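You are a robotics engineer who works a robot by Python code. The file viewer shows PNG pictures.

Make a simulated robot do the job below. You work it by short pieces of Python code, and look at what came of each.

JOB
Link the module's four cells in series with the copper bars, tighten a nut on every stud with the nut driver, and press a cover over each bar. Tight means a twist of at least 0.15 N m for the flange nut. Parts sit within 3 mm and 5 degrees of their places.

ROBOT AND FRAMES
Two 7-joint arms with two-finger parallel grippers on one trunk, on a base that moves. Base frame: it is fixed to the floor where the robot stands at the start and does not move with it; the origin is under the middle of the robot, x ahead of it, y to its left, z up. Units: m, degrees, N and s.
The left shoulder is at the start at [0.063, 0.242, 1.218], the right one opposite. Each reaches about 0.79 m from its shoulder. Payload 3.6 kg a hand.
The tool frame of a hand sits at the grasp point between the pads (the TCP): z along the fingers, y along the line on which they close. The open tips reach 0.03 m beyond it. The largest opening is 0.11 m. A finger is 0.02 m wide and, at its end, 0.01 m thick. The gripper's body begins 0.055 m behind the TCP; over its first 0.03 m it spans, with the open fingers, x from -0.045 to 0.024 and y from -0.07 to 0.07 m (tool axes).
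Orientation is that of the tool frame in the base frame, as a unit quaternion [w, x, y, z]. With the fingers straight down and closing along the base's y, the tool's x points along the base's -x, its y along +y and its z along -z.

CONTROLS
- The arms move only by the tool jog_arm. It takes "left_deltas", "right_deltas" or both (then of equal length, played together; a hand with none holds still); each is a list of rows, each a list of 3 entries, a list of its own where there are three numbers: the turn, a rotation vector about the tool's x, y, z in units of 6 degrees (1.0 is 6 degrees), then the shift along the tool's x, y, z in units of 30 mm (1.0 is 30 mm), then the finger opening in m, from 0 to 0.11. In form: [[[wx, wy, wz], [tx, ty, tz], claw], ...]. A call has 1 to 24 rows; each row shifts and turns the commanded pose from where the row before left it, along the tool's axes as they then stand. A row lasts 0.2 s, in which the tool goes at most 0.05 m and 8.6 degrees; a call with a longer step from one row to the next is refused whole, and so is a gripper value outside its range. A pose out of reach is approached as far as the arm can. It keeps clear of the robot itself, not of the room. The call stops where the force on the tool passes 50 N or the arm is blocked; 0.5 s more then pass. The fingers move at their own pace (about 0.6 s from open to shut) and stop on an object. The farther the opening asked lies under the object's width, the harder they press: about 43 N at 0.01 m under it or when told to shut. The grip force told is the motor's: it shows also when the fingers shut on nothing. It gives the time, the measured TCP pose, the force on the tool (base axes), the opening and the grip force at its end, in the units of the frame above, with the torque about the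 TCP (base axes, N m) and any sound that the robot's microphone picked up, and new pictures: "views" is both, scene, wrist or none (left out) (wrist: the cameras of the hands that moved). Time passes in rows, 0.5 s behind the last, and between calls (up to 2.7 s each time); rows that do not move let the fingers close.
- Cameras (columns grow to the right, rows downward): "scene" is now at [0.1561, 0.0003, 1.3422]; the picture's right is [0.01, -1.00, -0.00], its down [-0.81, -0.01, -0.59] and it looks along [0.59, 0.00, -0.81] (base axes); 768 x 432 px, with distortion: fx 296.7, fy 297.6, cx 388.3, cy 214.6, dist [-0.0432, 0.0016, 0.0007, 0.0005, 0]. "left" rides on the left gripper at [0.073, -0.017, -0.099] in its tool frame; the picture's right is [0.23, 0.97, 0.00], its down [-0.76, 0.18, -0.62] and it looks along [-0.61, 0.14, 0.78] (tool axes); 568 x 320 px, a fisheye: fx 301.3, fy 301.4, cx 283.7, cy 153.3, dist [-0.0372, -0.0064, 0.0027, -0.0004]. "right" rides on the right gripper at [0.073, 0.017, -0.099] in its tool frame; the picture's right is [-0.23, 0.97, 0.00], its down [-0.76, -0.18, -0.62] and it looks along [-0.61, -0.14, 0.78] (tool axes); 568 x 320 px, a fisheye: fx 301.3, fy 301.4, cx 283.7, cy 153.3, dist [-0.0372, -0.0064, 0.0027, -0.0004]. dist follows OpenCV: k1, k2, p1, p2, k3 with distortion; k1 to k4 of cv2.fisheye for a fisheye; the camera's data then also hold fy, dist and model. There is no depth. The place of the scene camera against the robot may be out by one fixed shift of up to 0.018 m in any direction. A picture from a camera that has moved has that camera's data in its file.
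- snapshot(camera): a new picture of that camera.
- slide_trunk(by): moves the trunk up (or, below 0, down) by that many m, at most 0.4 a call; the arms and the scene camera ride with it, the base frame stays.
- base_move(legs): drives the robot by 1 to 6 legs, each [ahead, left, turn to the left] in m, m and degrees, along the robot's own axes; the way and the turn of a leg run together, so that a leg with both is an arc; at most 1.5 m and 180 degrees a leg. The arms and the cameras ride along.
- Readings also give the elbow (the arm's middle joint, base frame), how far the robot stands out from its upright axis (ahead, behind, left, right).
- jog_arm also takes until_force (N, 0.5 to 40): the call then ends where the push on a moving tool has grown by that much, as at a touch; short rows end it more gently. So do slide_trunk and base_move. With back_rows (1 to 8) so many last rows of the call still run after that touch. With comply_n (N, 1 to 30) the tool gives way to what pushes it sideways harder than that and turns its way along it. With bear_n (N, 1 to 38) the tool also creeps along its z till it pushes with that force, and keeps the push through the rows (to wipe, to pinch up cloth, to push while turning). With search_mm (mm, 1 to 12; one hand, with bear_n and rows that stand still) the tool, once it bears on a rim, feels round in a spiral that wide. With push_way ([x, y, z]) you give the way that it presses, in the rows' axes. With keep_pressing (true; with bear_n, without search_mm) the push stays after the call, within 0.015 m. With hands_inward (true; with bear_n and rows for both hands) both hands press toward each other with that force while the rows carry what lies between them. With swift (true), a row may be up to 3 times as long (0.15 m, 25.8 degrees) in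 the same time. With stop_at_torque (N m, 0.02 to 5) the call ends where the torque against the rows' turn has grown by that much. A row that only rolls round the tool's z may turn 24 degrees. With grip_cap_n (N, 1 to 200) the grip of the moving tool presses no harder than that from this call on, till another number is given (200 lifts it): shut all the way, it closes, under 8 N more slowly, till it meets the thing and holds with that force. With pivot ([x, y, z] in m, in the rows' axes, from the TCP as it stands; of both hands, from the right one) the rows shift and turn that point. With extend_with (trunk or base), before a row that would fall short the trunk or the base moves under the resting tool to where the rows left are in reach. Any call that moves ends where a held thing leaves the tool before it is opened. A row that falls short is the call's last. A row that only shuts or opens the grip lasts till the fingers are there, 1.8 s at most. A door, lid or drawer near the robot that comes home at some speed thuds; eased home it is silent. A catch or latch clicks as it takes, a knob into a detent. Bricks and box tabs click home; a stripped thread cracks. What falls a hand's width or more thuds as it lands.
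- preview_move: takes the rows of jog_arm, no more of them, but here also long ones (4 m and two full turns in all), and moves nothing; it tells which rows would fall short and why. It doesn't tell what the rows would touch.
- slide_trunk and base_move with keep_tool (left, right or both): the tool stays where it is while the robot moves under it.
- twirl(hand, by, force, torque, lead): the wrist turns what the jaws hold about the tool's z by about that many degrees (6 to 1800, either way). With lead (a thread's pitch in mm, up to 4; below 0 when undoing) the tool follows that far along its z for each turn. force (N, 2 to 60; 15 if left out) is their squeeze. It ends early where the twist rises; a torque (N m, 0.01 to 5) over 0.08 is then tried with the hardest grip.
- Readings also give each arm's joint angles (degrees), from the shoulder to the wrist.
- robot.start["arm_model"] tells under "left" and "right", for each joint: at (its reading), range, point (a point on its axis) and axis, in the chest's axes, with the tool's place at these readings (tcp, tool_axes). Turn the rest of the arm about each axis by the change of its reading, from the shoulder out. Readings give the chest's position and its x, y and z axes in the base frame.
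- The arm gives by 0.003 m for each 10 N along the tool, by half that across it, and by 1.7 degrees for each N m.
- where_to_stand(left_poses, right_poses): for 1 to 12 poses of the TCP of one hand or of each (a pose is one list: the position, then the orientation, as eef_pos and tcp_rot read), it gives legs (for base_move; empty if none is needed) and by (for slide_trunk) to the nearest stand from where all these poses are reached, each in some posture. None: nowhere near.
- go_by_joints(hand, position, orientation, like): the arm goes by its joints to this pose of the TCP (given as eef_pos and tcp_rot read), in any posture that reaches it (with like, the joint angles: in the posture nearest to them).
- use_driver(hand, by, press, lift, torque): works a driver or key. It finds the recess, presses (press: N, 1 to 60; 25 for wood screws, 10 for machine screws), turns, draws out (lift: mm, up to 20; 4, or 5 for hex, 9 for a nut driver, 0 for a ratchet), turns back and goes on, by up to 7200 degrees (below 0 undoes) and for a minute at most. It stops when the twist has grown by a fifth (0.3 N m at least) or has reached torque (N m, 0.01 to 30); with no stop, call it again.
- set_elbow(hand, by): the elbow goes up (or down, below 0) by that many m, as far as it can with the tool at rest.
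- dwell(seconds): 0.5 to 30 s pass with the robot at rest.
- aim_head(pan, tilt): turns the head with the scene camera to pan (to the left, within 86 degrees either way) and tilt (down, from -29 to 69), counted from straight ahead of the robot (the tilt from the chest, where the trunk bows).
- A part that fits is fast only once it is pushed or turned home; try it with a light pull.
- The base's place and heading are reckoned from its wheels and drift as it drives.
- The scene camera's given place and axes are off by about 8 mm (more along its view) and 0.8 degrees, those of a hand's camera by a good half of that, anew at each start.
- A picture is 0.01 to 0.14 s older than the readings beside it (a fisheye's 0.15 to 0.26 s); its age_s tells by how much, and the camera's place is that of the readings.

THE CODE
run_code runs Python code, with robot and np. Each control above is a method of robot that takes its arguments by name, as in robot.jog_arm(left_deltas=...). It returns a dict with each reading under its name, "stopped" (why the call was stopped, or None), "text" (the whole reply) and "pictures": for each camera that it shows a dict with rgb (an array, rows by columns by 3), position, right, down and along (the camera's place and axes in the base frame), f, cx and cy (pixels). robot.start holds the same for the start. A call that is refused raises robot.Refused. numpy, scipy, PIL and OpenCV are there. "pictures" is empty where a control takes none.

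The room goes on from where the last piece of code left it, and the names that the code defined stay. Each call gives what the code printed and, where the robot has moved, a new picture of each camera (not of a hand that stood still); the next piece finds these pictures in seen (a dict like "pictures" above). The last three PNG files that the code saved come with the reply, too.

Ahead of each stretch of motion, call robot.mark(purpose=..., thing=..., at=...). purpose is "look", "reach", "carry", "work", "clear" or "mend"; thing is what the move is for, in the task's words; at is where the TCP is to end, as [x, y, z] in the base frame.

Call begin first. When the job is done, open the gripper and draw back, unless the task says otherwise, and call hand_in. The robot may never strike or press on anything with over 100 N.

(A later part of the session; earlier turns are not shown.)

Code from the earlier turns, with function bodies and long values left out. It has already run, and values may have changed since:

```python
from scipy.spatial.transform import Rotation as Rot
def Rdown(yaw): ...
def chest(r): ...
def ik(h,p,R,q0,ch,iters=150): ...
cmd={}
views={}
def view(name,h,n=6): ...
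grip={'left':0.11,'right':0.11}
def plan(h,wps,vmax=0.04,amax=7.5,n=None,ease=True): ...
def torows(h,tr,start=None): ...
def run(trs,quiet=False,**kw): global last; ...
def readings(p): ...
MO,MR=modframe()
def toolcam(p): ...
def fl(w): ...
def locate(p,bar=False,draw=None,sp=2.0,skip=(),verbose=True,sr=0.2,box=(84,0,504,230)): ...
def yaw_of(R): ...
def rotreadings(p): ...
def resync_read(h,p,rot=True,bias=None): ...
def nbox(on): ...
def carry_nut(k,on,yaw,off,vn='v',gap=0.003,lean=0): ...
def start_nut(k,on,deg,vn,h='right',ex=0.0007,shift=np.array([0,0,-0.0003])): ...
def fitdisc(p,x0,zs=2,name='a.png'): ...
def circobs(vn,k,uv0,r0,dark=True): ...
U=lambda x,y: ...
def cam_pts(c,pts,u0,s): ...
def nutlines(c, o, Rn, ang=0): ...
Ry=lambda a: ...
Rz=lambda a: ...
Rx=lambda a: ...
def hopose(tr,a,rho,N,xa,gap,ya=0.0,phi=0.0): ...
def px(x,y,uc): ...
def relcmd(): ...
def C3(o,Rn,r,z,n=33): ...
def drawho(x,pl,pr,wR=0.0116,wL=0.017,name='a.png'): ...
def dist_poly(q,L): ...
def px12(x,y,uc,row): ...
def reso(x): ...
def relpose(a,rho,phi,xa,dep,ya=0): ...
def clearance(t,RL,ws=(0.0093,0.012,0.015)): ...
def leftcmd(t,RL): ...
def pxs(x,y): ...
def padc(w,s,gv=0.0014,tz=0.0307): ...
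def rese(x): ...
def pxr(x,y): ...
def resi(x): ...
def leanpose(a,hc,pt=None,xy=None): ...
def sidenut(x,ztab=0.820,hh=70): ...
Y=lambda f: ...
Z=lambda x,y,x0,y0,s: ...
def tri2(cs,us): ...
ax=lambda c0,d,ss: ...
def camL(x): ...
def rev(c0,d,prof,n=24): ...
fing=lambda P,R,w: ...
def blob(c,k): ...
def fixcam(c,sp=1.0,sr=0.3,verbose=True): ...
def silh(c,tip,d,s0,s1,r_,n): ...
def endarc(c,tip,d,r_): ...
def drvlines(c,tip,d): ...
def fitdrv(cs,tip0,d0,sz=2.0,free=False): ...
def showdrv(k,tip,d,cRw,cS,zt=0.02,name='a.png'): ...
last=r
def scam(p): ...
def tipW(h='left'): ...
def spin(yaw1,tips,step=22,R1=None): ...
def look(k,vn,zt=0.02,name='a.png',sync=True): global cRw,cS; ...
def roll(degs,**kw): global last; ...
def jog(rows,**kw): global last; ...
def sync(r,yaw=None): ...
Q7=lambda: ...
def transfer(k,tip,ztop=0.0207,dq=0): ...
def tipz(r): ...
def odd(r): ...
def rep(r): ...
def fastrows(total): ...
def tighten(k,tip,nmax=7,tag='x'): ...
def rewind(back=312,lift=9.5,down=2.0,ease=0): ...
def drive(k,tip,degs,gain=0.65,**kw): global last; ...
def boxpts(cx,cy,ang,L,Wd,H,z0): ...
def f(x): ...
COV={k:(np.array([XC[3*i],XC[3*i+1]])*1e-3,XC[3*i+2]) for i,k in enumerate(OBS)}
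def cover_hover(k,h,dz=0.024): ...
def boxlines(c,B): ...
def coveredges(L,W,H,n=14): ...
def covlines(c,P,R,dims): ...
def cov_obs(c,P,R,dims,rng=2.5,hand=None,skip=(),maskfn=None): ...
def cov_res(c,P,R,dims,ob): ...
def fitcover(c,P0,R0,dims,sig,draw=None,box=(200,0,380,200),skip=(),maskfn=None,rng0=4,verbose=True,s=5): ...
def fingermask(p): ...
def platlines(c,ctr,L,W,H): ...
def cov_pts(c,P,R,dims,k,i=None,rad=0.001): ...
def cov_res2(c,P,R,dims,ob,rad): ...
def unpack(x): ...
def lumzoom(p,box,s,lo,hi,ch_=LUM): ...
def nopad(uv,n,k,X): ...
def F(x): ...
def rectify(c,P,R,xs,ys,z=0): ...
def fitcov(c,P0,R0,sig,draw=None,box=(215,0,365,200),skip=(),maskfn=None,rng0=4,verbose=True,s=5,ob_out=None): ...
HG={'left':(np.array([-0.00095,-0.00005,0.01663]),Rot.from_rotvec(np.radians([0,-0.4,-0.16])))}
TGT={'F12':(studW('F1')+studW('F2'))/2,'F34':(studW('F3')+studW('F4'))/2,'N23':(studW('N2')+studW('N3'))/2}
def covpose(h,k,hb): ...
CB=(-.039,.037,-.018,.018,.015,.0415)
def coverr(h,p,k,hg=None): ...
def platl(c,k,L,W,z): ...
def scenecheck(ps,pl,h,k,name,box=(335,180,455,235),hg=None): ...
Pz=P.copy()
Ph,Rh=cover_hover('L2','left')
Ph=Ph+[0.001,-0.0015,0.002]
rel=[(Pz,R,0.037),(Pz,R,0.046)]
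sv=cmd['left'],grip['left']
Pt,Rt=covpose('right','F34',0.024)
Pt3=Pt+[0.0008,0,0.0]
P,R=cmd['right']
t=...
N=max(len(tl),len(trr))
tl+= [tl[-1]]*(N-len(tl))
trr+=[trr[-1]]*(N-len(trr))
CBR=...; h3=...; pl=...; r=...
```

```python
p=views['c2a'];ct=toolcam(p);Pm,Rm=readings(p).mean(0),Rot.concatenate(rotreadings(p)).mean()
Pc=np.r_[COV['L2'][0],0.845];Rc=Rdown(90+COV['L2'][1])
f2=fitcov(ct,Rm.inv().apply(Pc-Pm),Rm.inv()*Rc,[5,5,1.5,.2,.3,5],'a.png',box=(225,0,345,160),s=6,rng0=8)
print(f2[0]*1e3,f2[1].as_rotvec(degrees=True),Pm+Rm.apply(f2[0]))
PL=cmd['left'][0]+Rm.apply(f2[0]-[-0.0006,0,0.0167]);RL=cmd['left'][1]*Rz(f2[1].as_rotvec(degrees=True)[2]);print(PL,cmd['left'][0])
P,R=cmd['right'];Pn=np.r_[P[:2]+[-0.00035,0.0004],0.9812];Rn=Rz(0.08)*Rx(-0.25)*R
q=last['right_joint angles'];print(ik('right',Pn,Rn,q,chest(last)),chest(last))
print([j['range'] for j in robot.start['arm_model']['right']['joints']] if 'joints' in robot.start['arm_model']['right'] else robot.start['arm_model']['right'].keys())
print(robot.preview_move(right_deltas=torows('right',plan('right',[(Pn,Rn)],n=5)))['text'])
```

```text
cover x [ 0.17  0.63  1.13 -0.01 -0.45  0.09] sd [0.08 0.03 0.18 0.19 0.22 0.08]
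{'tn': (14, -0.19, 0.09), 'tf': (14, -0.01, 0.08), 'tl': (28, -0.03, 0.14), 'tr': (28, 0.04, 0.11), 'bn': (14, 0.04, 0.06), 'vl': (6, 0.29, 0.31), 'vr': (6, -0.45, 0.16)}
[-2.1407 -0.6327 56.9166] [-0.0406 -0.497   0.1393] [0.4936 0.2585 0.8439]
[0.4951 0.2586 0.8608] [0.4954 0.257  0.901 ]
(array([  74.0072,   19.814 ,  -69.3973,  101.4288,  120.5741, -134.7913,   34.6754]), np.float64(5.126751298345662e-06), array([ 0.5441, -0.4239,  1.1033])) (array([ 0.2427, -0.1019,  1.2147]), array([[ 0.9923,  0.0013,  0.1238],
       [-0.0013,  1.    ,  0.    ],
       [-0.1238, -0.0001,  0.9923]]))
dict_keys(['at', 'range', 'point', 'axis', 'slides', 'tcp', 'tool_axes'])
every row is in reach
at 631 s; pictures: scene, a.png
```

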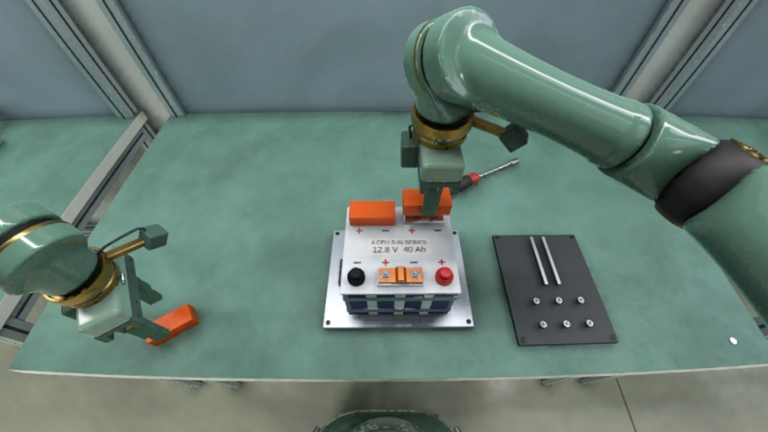

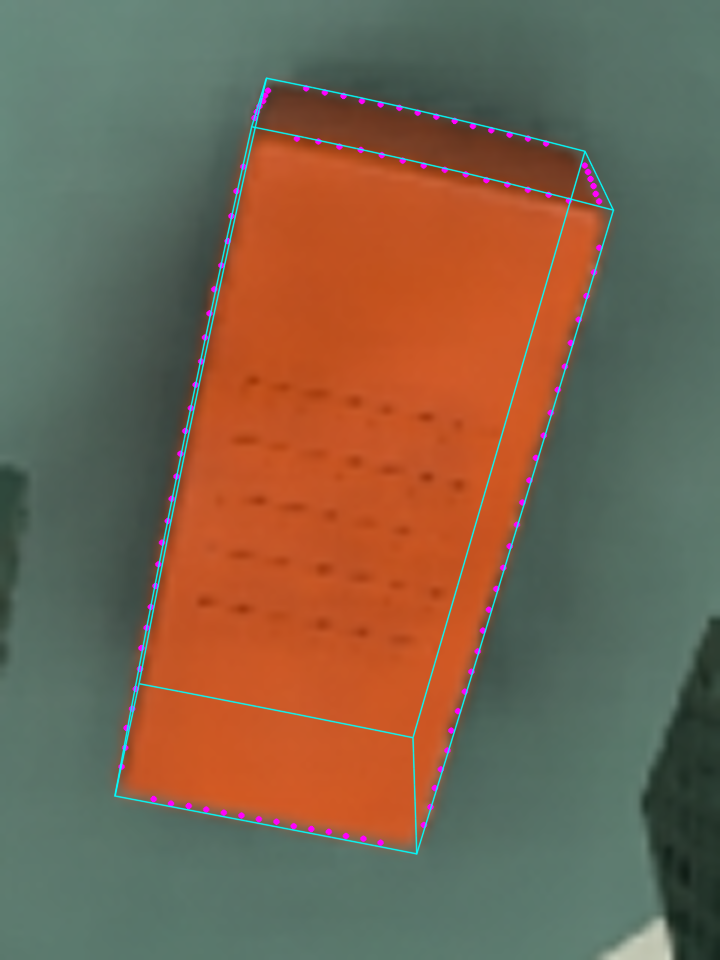

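```python
print(robot.start['arm_model']['right']['range'])
robot.mark(purpose='carry',thing='cover',at=[float(x) for x in Pn])
tl=plan('left',[(PL,RL,0.048)],n=5)+[(PL,RL,0.040),(PL,RL,0.034),(PL,RL,0.025),(PL,RL,0.025),(PL,RL,0.025)]
r=run({'left':tl,'right':plan('right',[(Pn,Rn)],n=6)},until_force=6);print(odd(r))
pl=view('c2g','left');pr=view('c3i','right');ps=view('c3is','scene',3)
L=locate(pr,CBR);print(readings(pr),L[0])
h3=fitcov(toolcam(pr),*HG['right'],[2,1,1,.3,1,1],skip=('tf',))
coverr('right',pr,'F34');coverr('right',pr,'F34',h3)
scenecheck(ps,pr,'right','F34','c.png')
h2=fitcov(toolcam(pl),np.array([-0.0008,0,0.0167]),Rot.identity(),[3,2,3,.3,.4,1]);print(h2[0]*1e3,h2[1].as_rotvec(degrees=True))
```

```text
[[-66.0, 170.0], [-23.0, 147.0], [-147.0, 147.0], [2.0, 144.0], [-164.0, 164.0], [-164.0, 164.0], [-172.0, 172.0]]
t 634.1 stopped None
left [0.4948 0.2595 0.8599] | meas-cmd [-0.3  0.9 -0.9] mm [-0.   0.4  0.1] deg F [0.0, -0.2, -0.5] M [0.01, -0.03, -0.03] w 0.0321 gf 26.4 q [102.5, 82.1, -132.5, 130.3, -135.7, 73.2, -22.8]
right [ 0.6425 -0.1635  0.984 ] | meas-cmd [-1.1 -0.8  2.8] mm [ 0.4  0.1 -0.4] deg F [0.1, 0.6, 0.5] M [-0.02, -0.03, -0.01] w 0.0324 gf 28.1 q [75.0, 20.4, -69.7, 102.0, 121.5, -134.1, 35.1]
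   left_mean force : [-0.28, 0.26, 0.1]
   right_mean force : [0.25, 0.27, -0.34]
   left joints allow a turn about the tool's z of : [150.0, -190.0]
   right joints allow a turn about the tool's z of : [190.0, -220.0]
[]
loc [ 0.57 -1.85  5.28  0.33  0.08 -0.26] sd [0.17 0.17 0.38 0.17 0.18 0.07] marks 4 label 5 rms 0.05 edges 0 
[[ 0.6425 -0.1635  0.984 ]
 [ 0.6438 -0.1627  0.9848]
 [ 0.643  -0.1636  0.9843]] [ 0.6442 -0.1646  0.9865]
cover x [-0.09  0.04  0.02 -0.01 -0.8  -0.07] sd [0.07 0.04 0.18 0.27 0.19 0.07]
{'tn': (13, -0.07, 0.18), 'tl': (28, -0.01, 0.12), 'tr': (28, 0.04, 0.41), 'bn': (14, -0.05, 0.1), 'vl': (6, 0.77, 0.24), 'vr': (6, -0.18, 0.12)}
rim centre off (mm) [ 0.96 -1.4  10.57] angles [ 0.08  0.08 -0.18]
rim centre off (mm) [ 0.92 -0.98 10.55] angles [ 0.89  0.09 -0.11]
fix [-0.25  0.05  1.17 -0.01  0.07 -0.06] 6 0.05
cover x [-0.89  0.04 -0.97  0.2  -0.46  0.11] sd [0.06 0.03 0.13 0.28 0.16 0.08]
{'tn': (14, -0.19, 0.29), 'tf': (14, 0.06, 0.12), 'tl': (28, 0.03, 0.32), 'tr': (28, -0.03, 0.22), 'bn': (14, -0.02, 0.08), 'vl': (6, 0.01, 0.2), 'vr': (6, -0.36, 0.14)}
[-1.6901  0.0404 15.7271] [ 0.2013 -0.4625  0.1094]
at 634 s; pictures: scene, right, left, c.png
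```

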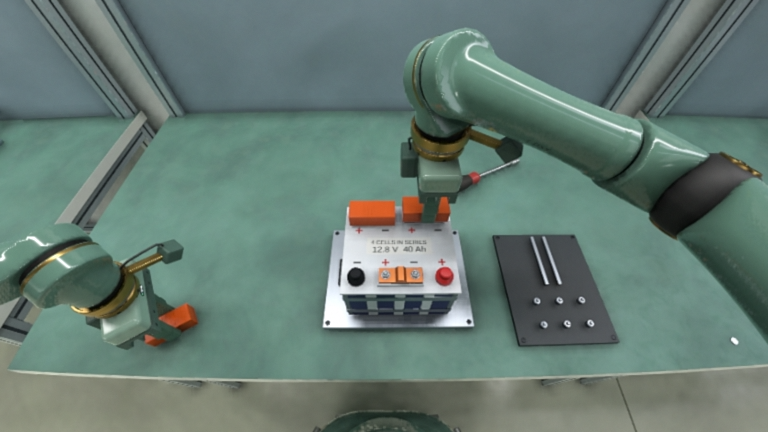

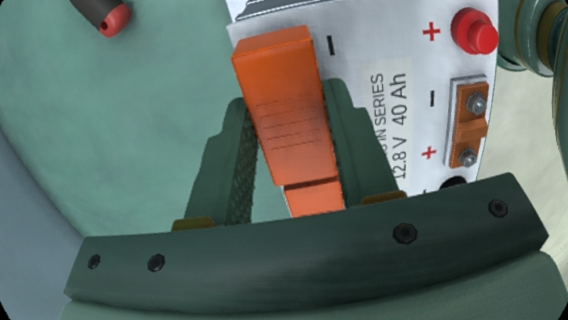

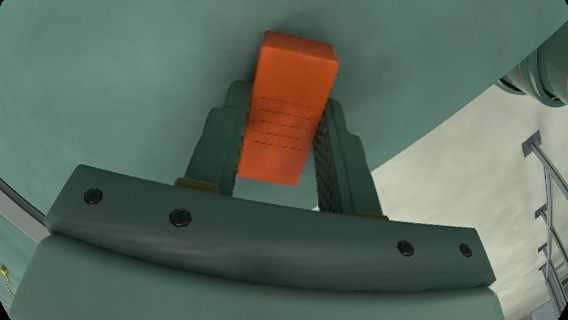

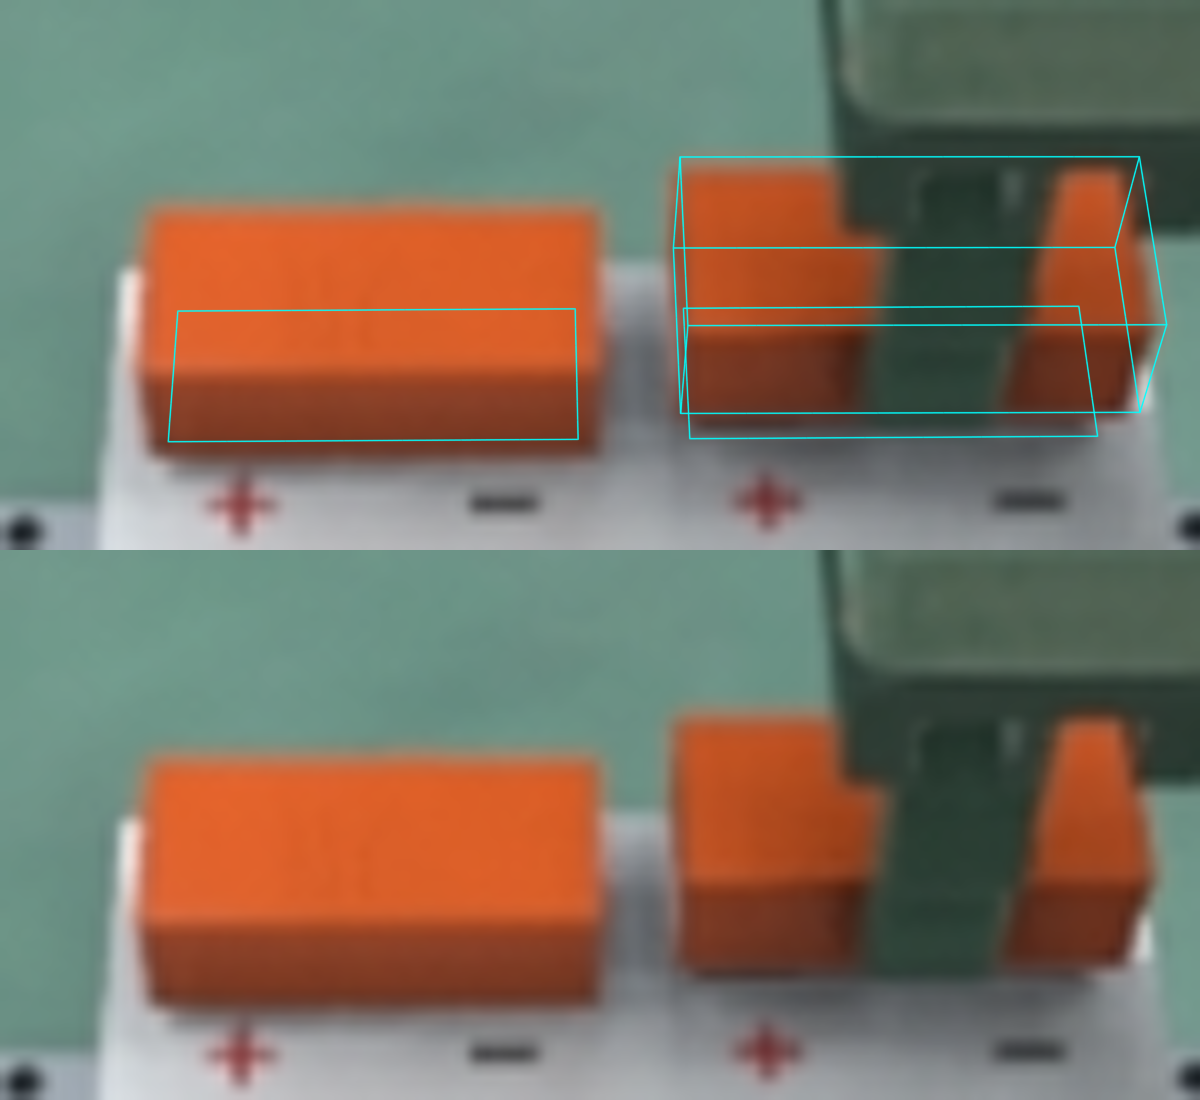

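```python
ps=view('c3is','scene',10);c=fixcam(scam(ps))
def seated(k,top=0.0244): return TGT[k]+MR.apply([0,0,top]),MR*Rdown(90)
def scenefit(c,P,R,sig,maskfn=None,draw=None,skip=()):
    o=fitcov(c,P,R,sig,draw,box=(335,180,465,300),s=8,rng0=2,maskfn=maskfn,skip=skip);return o
o1=scenefit(c,*seated('F12'),[2,2,0.01,.01,.01,0.01],draw='a.png')
P3=pr['loc'][0]+pr['loc'][1].apply(HG['right'][0]);R3=pr['loc'][1]*HG['right'][1]
def m3(uv,n,k,X): 
    return (X[:,0]>-0.016)&(X[:,0]<0.024) if k in('tl','tr','bl','br') else (np.ones(len(uv),bool) if k=='tn' else np.zeros(len(uv),bool))
o3=scenefit(c,P3-[0,0,0.0012],R3,[2,2,0.01,.01,.01,0.01],m3,draw='b.png')
print(MR.inv().apply(o1[0]-TGT['F12'])*1e3,MR.inv().apply(o3[0]-TGT['F34'])*1e3)
for sr in (0.05,0.2,1.0):
    locate(pr,CBR,sr=sr);coverr('right',pr,'F34')
locate(pr,CBR,'c.png',box=(150,0,520,220));
```

```text
fix [-0.24  0.04  1.25 -0.01  0.07 -0.06] 6 0.05
cover x [ 0.41  0.66  0.    0.   -0.    0.  ] sd [0.13 0.08 0.01 0.01 0.01 0.01]
{'tn': (14, 0.28, 0.06), 'tf': (14, -0.11, 0.08), 'tl': (28, -0.06, 0.08), 'tr': (28, 0.01, 0.11), 'vr': (6, 0.36, 0.02), 'br': (28, 0.07, 0.13), 'fr': (6, -0.31, 0.08)}
cover x [-1.    0.75  0.    0.    0.    0.  ] sd [0.16 0.14 0.01 0.01 0.01 0.01]
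{'tf': (14, 0.38, 0.12), 'tl': (11, -0.24, 0.24), 'tr': (11, -0.02, 0.21), 'vr': (6, 0.3, 0.08), 'br': (11, 0.13, 0.14), 'bf': (14, -0.73, 0.23), 'fl': (6, -0.27, 0.08), 'fr': (6, 0.33, 0.14)}
[-0.6639 -0.4059 24.3998] [ 0.2431 -0.4224 32.8684]
loc [ 0.61 -1.49  5.63  0.02  0.01 -0.12] sd [0.11 0.2  0.27 0.06 0.05 0.09] marks 4 label 5 rms 0.14 edges 0 
rim centre off (mm) [ 1.04 -1.26 10.91] angles [-0.23  0.01 -0.04]
loc [ 0.57 -1.85  5.28  0.33  0.08 -0.26] sd [0.17 0.17 0.38 0.17 0.18 0.07] marks 4 label 5 rms 0.05 edges 0 
rim centre off (mm) [ 0.96 -1.4  10.57] angles [ 0.08  0.08 -0.18]
loc [ 0.62 -1.89  4.99  0.44  0.18 -0.27] sd [0.25 0.19 0.51 0.16 0.29 0.07] marks 4 label 5 rms 0.03 edges 0 
rim centre off (mm) [ 0.94 -1.36 10.28] angles [ 0.19  0.18 -0.19]
loc [ 0.58 -1.85  5.26  0.34  0.09 -0.26] sd [0.17 0.17 0.38 0.17 0.18 0.07] marks 4 label 5 rms 0.04 edges 0
at 634 s; pictures: a.png, b.png, c.png
```

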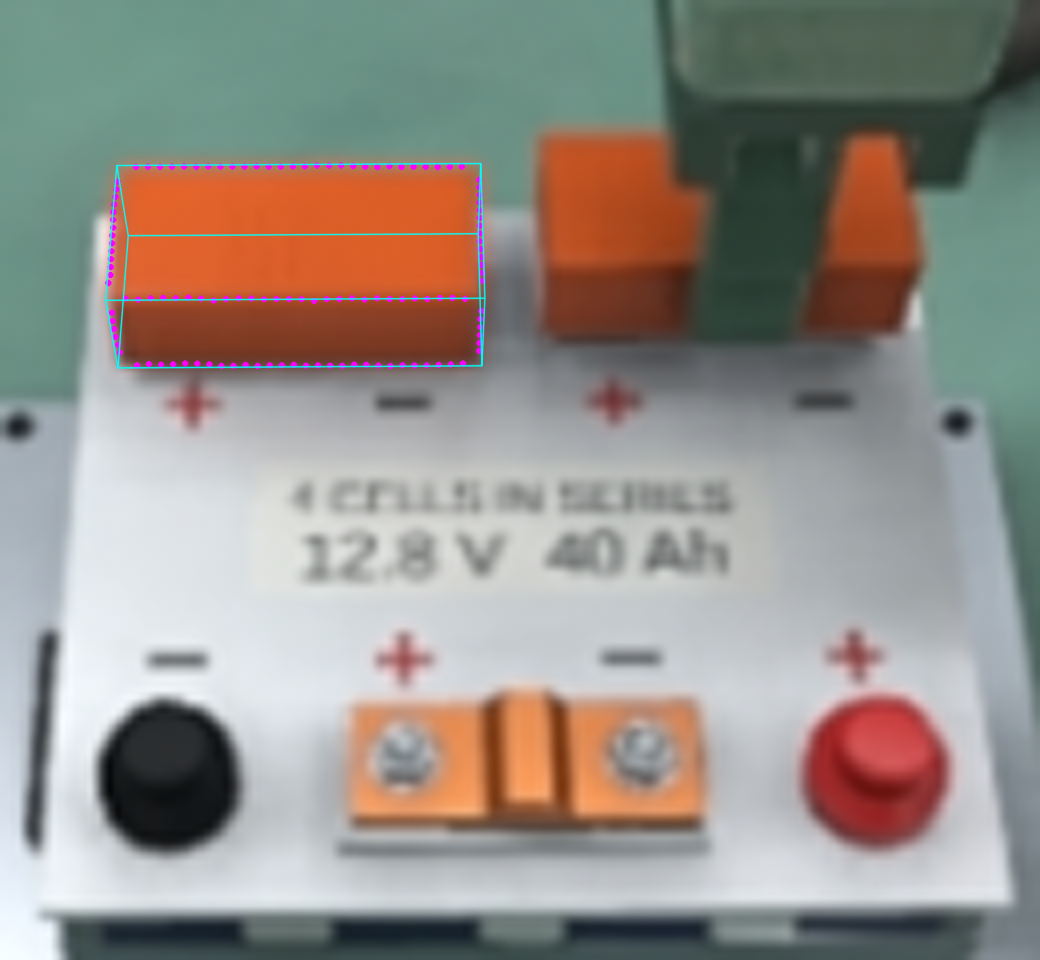

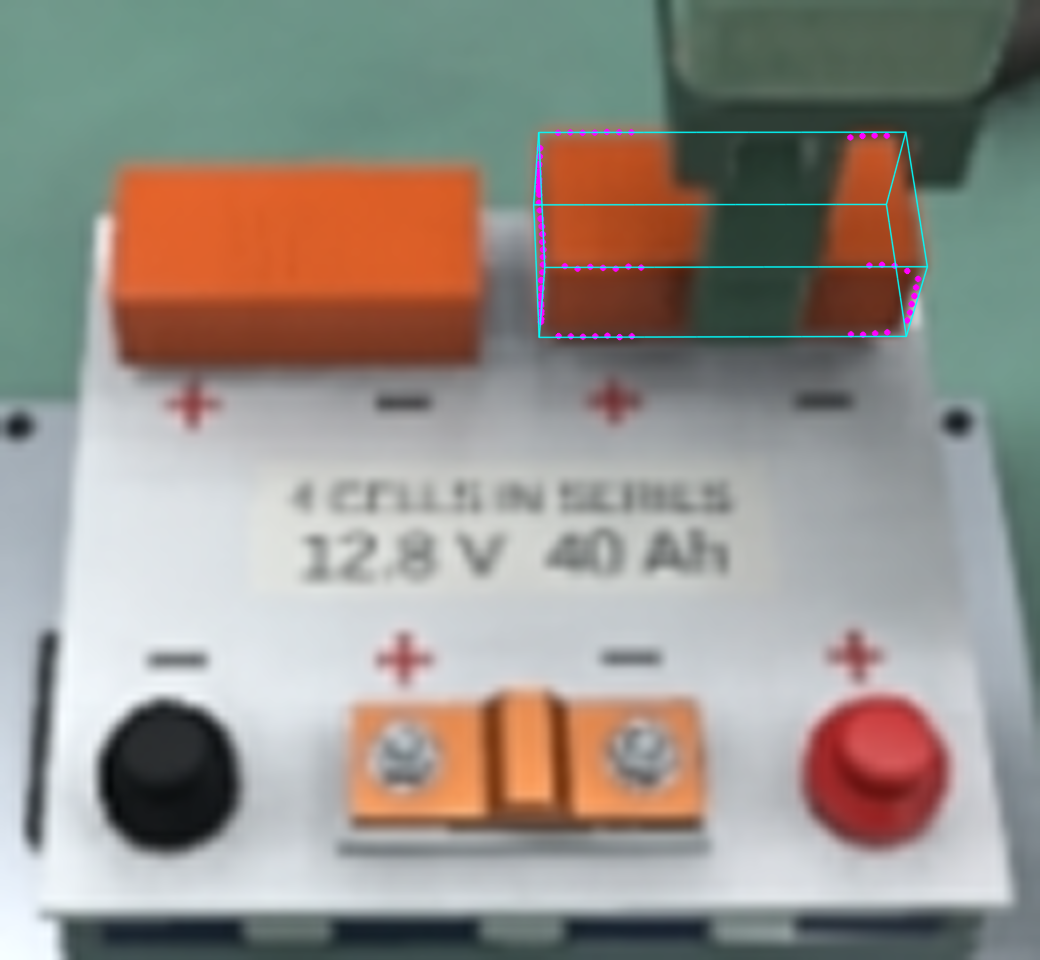

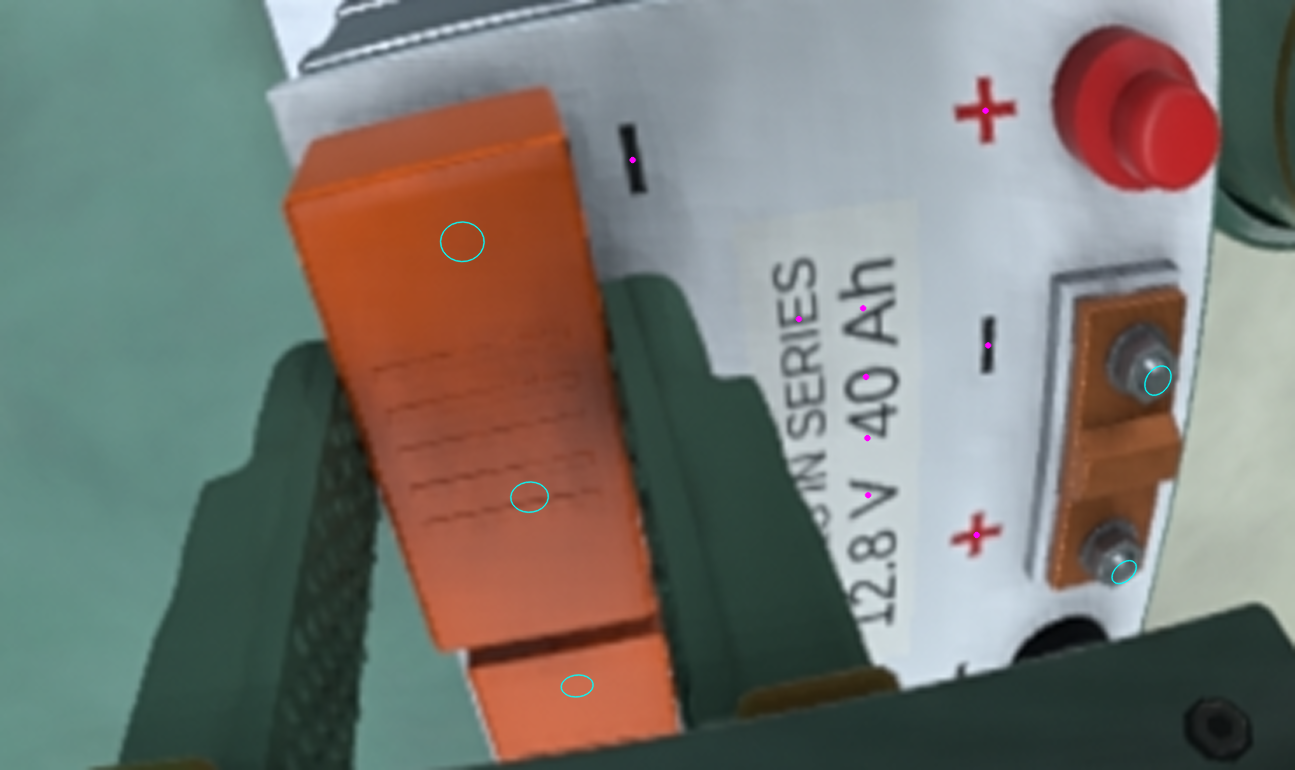

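```python
P,R=cmd['right'];d=np.array([-0.0009,0.0007,0]);Rn=Rz(0.15)*Rx(-0.2)*R
robot.mark(purpose='work',thing='cover',at=[0.643,-0.163,0.976])
t=[(P+d*0.8+[0,0,-0.0012],Rn,grip['right'])]+[(P+d+[0,0,-z*1e-3],Rn,grip['right']) for z in (2.6,4.1,5.6,7.1,8.6,10.1,11.6,13.1,13.8)]
r=run({'right':t+[t[-1]]},until_force=12);print(odd(r))
pr=view('c3j','right');ps=view('c3js','scene',6)
L=locate(pr,CBR);print(readings(pr),L[0])
coverr('right',pr,'F34');coverr('right',pr,'F34',h3)
scenecheck(ps,pr,'right','F34','c.png')
```

```text
t 636.8 stopped stopped in row 11 (right hand): the force on the tool changed by as much as was asked; the commanded pose now lies on the row's line, as far along as the tool got
right [ 0.6425 -0.163   0.9749] | meas-cmd [-0.2 -1.   7.5] mm [0.4 0.2 0.1] deg F [-1.4, -0.7, 2.4] M [-0.03, 0.02, -0.01] w 0.0324 gf 28.6 q [73.9, 20.2, -69.9, 101.7, 120.0, -133.5, 33.8]
   right joints allow a turn about the tool's z of : [190.0, -220.0]
   heard : snap
   stopped in row 11 (right hand) : the force on the tool changed by as much as was asked; the commanded pose now lies on the row's line, as far along as the tool got
['heard']
loc [ 0.49 -2.03 10.61  0.45  0.18  0.08] sd [0.17 0.19 0.44 0.16 0.23 0.07] marks 4 label 5 rms 0.06 edges 0 
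[[ 0.6425 -0.163   0.9749]
 [ 0.6432 -0.1618  0.9755]
 [ 0.6419 -0.1628  0.9756]] [ 0.6432 -0.1641  0.978 ]
rim centre off (mm) [-0.11 -0.93  2.09] angles [-0.    0.18  0.31]
rim centre off (mm) [-0.15 -0.51  2.07] angles [0.8  0.2  0.38]
fix [-0.32  0.06  0.92 -0.04  0.05 -0.05] 6 0.07
at 637 s; pictures: scene, right, c.png
```

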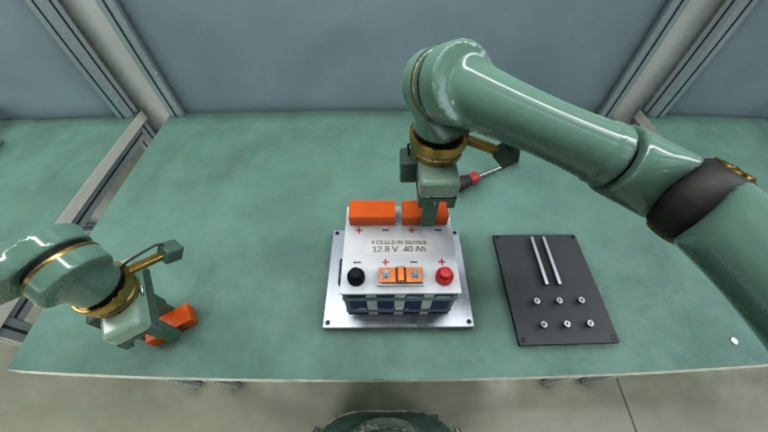

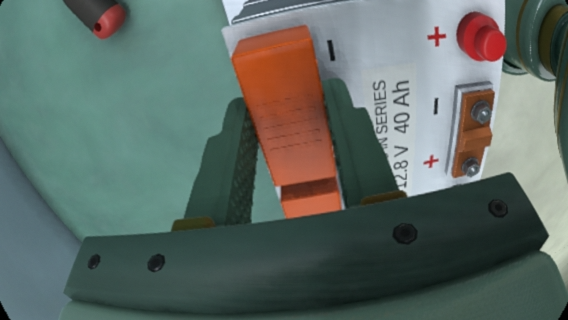

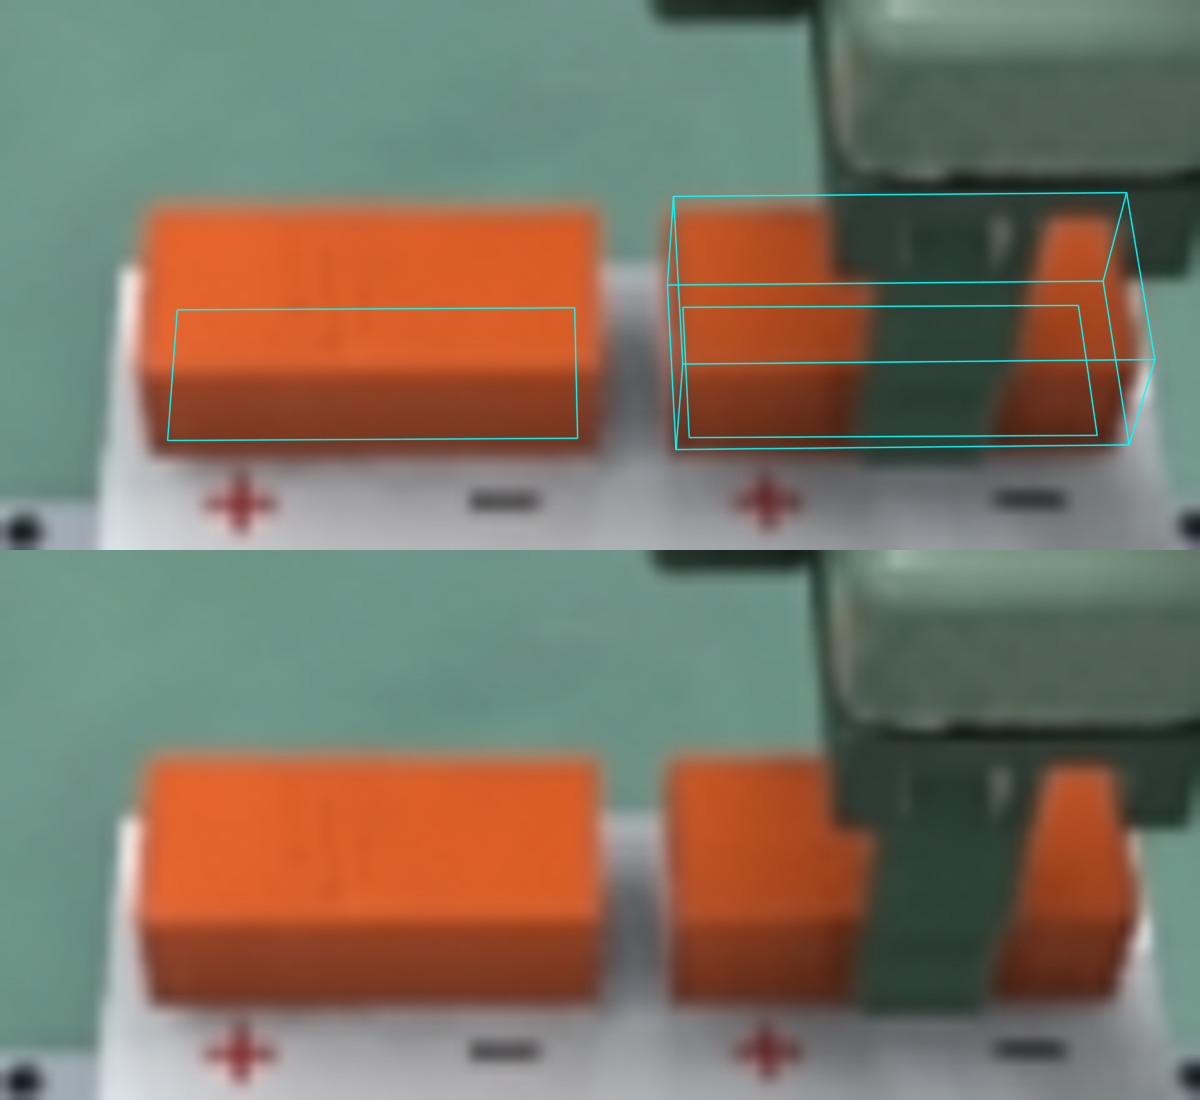

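```python
resync_read('right',pr,rot=False)
Pz,R=cmd['right']
robot.mark(purpose='work',thing='cover',at=[float(x) for x in Pz])
t=[(Pz+[0,0,z*1e-3],R,grip['right']) for z in (1.2,2.0,2.0,2.0,2.0)]
r=run({'right':t});print(odd(r))
p2=view('c3k','right',3);locate(p2,CBR);coverr('right',p2,'F34')
HG['left']=(np.array([-0.00162,0.0,0.0156]),Rot.from_rotvec(np.radians([0.05,-0.3,0.05])))
Pt,Rt=covpose('left','N23',0.024);Pt2=Pt+[0.0004,-0.0004,0.0]
P,R=cmd['left']
tl=plan('left',[(P+[0,-0.002,0.035],R),(np.array([0.515,0.17,0.975]),Rdown(112)),(np.array([0.532,0.0,1.022]),Rdown(97)),(Pt2+[0,0.012,0.016],Rt),(Pt2,Rt)],vmax=0.034)
q=last['left_joint angles'];ch=chest(last)
for t in tl:
    o=ik('left',t[0],t[1],q,ch);q=o[0];print(t[0],round(yaw_of(t[1])),q.round(),o[2].round(3))
Rr=cmd['right'][1]
trr=plan('right',[(Pz+[0,-0.002,0.032],Rr,0.052),(Pz+[-0.005,-0.07,0.055],Rdown(86),0.06),(np.array([0.60,-0.42,1.03]),Rdown(62),0.06)],vmax=0.036)
q=last['right_joint angles']
for t in trr:
    o=ik('right',t[0],t[1],q,ch);q=o[0];print(t[0],round(yaw_of(t[1])),q.round(),o[2].round(3))
N=max(len(tl),len(trr))
print(robot.preview_move(left_deltas=torows('left',tl+[tl[-1]]*(N-len(tl))),right_deltas=torows('right',trr+[trr[-1]]*(N-len(trr))))['text'])
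```

```text
resync [-0.2 -1.3  8.2] [0. 0. 0.]
t 637.9 stopped None
right [ 0.6425 -0.163   0.975 ] | meas-cmd [-0.   0.3 -2.6] mm [0.5 0.3 0.1] deg F [-2.7, -0.2, -5.6] M [0.01, 0.06, 0.02] w 0.0324 gf 28.9 q [74.0, 20.2, -70.0, 101.8, 120.0, -133.4, 33.8]
   left_mean force : [0.14, 0.16, 0.2]
   right_mean force : [-1.87, -0.77, -4.69]
   right joints allow a turn about the tool's z of : [190.0, -220.0]
[]
loc [ 0.63 -0.78  0.56  0.42  0.12  0.07] sd [0.15 0.19 0.42 0.17 0.21 0.08] marks 4 label 5 rms 0.08 edges 0 
rim centre off (mm) [-0.07 -1.    2.28] angles [-0.03  0.12  0.3 ]
[0.4951 0.2579 0.882 ] 123 [ 106.   84. -131.  133. -135.   78.  -26.] [0.318 0.449 1.199]
[0.4961 0.2517 0.9111] 121 [ 110.   86. -129.  136. -134.   85.  -30.] [0.311 0.45  1.202]
[0.5016 0.2302 0.9368] 118 [ 112.   83. -126.  139. -131.   89.  -31.] [0.329 0.447 1.21 ]
[0.5091 0.1999 0.9588] 115 [ 114.   76. -124.  140. -128.   91.  -28.] [0.362 0.438 1.224]
[0.5151 0.1696 0.9752] 112 [ 115.   69. -121.  141. -124.   91.  -24.] [0.395 0.423 1.237]
[0.5191 0.1405 0.9882] 109 [ 115.   63. -118.  141. -121.   91.  -21.] [0.426 0.405 1.248]
[0.5228 0.109  1.0004] 106 [ 115.   56. -114.  140. -118.   91.  -18.] [0.456 0.382 1.259]
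[0.5261 0.0759 1.0108] 103 [ 114.   48. -111.  138. -115.   91.  -16.] [0.485 0.354 1.268]
[0.529  0.0421 1.0182] 101 [ 114.   41. -108.  135. -113.   91.  -14.] [0.51  0.323 1.275]
[0.5315 0.0085 1.0218] 98 [ 113.   34. -106.  132. -112.   91.  -14.] [0.53  0.29  1.278]
[ 0.5336 -0.0258  1.0217] 96 [ 112.   27. -104.  128. -111.   91.  -13.] [0.547 0.256 1.278]
[ 0.5355 -0.0623  1.02  ] 94 [ 111.   20. -103.  123. -110.   91.  -12.] [0.559 0.219 1.276]
[ 0.5368 -0.0955  1.0167] 92 [ 110.   14. -102.  118. -110.   90.  -13.] [0.567 0.186 1.272]
[ 0.5371 -0.1158  1.0094] 91 [ 109.   10. -103.  114. -110.   90.  -13.] [0.571 0.165 1.267]
[ 0.5371 -0.1224  0.9979] 91 [ 107.    8. -103.  113. -111.   89.  -12.] [0.572 0.157 1.259]
[ 0.6425 -0.1643  1.0002] 91 [  78.   21.  -71.  102.  125. -135.   36.] [ 0.551 -0.428  1.122]
[ 0.6418 -0.1785  1.0189] 89 [  81.   23.  -71.  104.  128. -135.   38.] [ 0.551 -0.442  1.137]
[ 0.639  -0.2168  1.0293] 87 [  82.   30.  -70.  109.  131. -135.   38.] [ 0.538 -0.477  1.145]
[ 0.6356 -0.2509  1.0306] 84 [  81.   36.  -68.  112.  132. -134.   38.] [ 0.522 -0.507  1.146]
[ 0.6311 -0.2832  1.0306] 79 [  80.   42.  -67.  115.  132. -133.   39.] [ 0.504 -0.533  1.148]
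[ 0.6253 -0.3157  1.0306] 75 [  79.   48.  -66.  117.  132. -132.   39.] [ 0.483 -0.558  1.15 ]
[ 0.6185 -0.3485  1.0305] 71 [  77.   54.  -64.  119.  132. -131.   38.] [ 0.459 -0.58   1.153]
[ 0.6105 -0.3816  1.0303] 67 [  75.   60.  -62.  120.  132. -130.   37.] [ 0.432 -0.601  1.157]
[ 0.6033 -0.4083  1.0301] 63 [  73.   65.  -60.  121.  131. -128.   35.] [ 0.41  -0.615  1.161]
[ 0.6  -0.42  1.03] 62 [  72.   67.  -59.  121.  131. -127.   34.] [ 0.399 -0.621  1.164]
every row is in reach
at 638 s; pictures: scene
```

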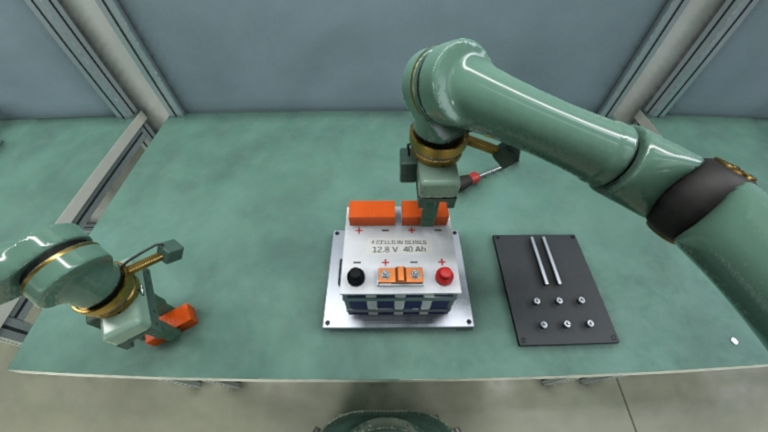

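```python
robot.mark(purpose='clear',thing='cover',at=[0.60,-0.42,1.03])
r=run({'right':[(Pz+[0,0,0.0005],Rr,0.037),(Pz+[0,0,0.0005],Rr,0.046)]},quiet=True);print(r['right_grip_width'],odd(r))
if r['right_grip_width']>0.04 and not r['stopped']:
    trr=plan('right',[(Pz+[0,-0.002,0.032],Rr,0.052),(Pz+[-0.005,-0.07,0.055],Rdown(86),0.06),(np.array([0.60,-0.42,1.03]),Rdown(62),0.06)],vmax=0.036)
    P,R=cmd['left']
    tl=plan('left',[(P+[0.001,-0.002,0.035],R),(np.array([0.528,0.17,0.975]),Rdown(112)),(np.array([0.540,0.0,1.022]),Rdown(97)),(Pt2+[0,0.012,0.016],Rt),(Pt2,Rt)],vmax=0.034)
    robot.mark(purpose='carry',thing='cover',at=[float(x) for x in Pt2])
    r=run({'left':tl+[tl[-1]]*2,'right':trr});print(odd(r))
    pl=view('c2h','left');ps=view('c2hs','scene',6)
    CB=(-.040,.036,-.018,.018,.014,.0405)
    L=locate(pl,CB,'a.png',box=(100,0,450,220));print(readings(pl),L[0])
    h2=fitcov(toolcam(pl),*HG['left'],[2,1,1,.3,1,1],'b.png')
    coverr('left',pl,'N23');coverr('left',pl,'N23',h2)
    scenecheck(ps,pl,'left','N23','c.png',box=(335,235,465,295))
```

```text
0.0462 []
t 642.1 stopped None
left [ 0.5376 -0.1246  0.9954] | meas-cmd [ 0.5 -2.2 -2.5] mm [0.1 0.5 0.3] deg F [0.4, 0.1, -1.1] M [-0.02, -0.02, -0.01] w 0.0321 gf 26.1 q [104.3, 9.0, -100.5, 112.9, -114.8, 93.7, -14.2]
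right [ 0.6008 -0.421   1.0277] | meas-cmd [ 0.8 -1.  -2.3] mm [0.4 0.1 0.3] deg F [-0.3, -0.2, -0.7] M [0.02, 0.01, -0.01] w 0.0596 gf 0.0 q [73.0, 67.4, -59.8, 121.3, 130.8, -125.9, 33.3]
   left_mean force : [-0.06, -0.11, -0.43]
   right_mean force : [-0.02, 0.27, -0.08]
   left joints allow a turn about the tool's z of : [160.0, -210.0]
   right joints allow a turn about the tool's z of : [150.0, -230.0]
[]
loc [ 1.01 -1.3  -0.06 -0.03  0.04  0.33] sd [0.2  0.17 0.39 0.15 0.18 0.07] marks 2 label 11 rms 0.09 edges 32 0.18
[[ 0.5376 -0.1246  0.9954]
 [ 0.5398 -0.1235  0.9954]
 [ 0.538  -0.1215  0.9955]] [ 0.5381 -0.1237  0.9979]
cover x [-0.09  0.07  0.33  0.33 -0.5   0.13] sd [0.06 0.04 0.13 0.31 0.17 0.07]
{'tn': (9, -0.12, 0.15), 'tf': (14, 0.07, 0.14), 'tl': (28, 0.05, 0.33), 'tr': (28, 0.01, 0.25), 'bn': (14, 0.0, 0.13), 'vl': (6, 0.04, 0.14), 'vr': (6, -0.36, 0.16)}
rim centre off (mm) [ 1.35 -1.73 23.94] angles [-0.03  0.04  0.33]
rim centre off (mm) [ 1.42 -1.44 23.61] angles [ 0.47 -0.28  0.2 ]
fix [ 0.01 -0.01  0.   -0.01 -0.01 -0.01] 1 0.0
at 642 s; pictures: scene, right, left, a.png, b.png, c.png
```

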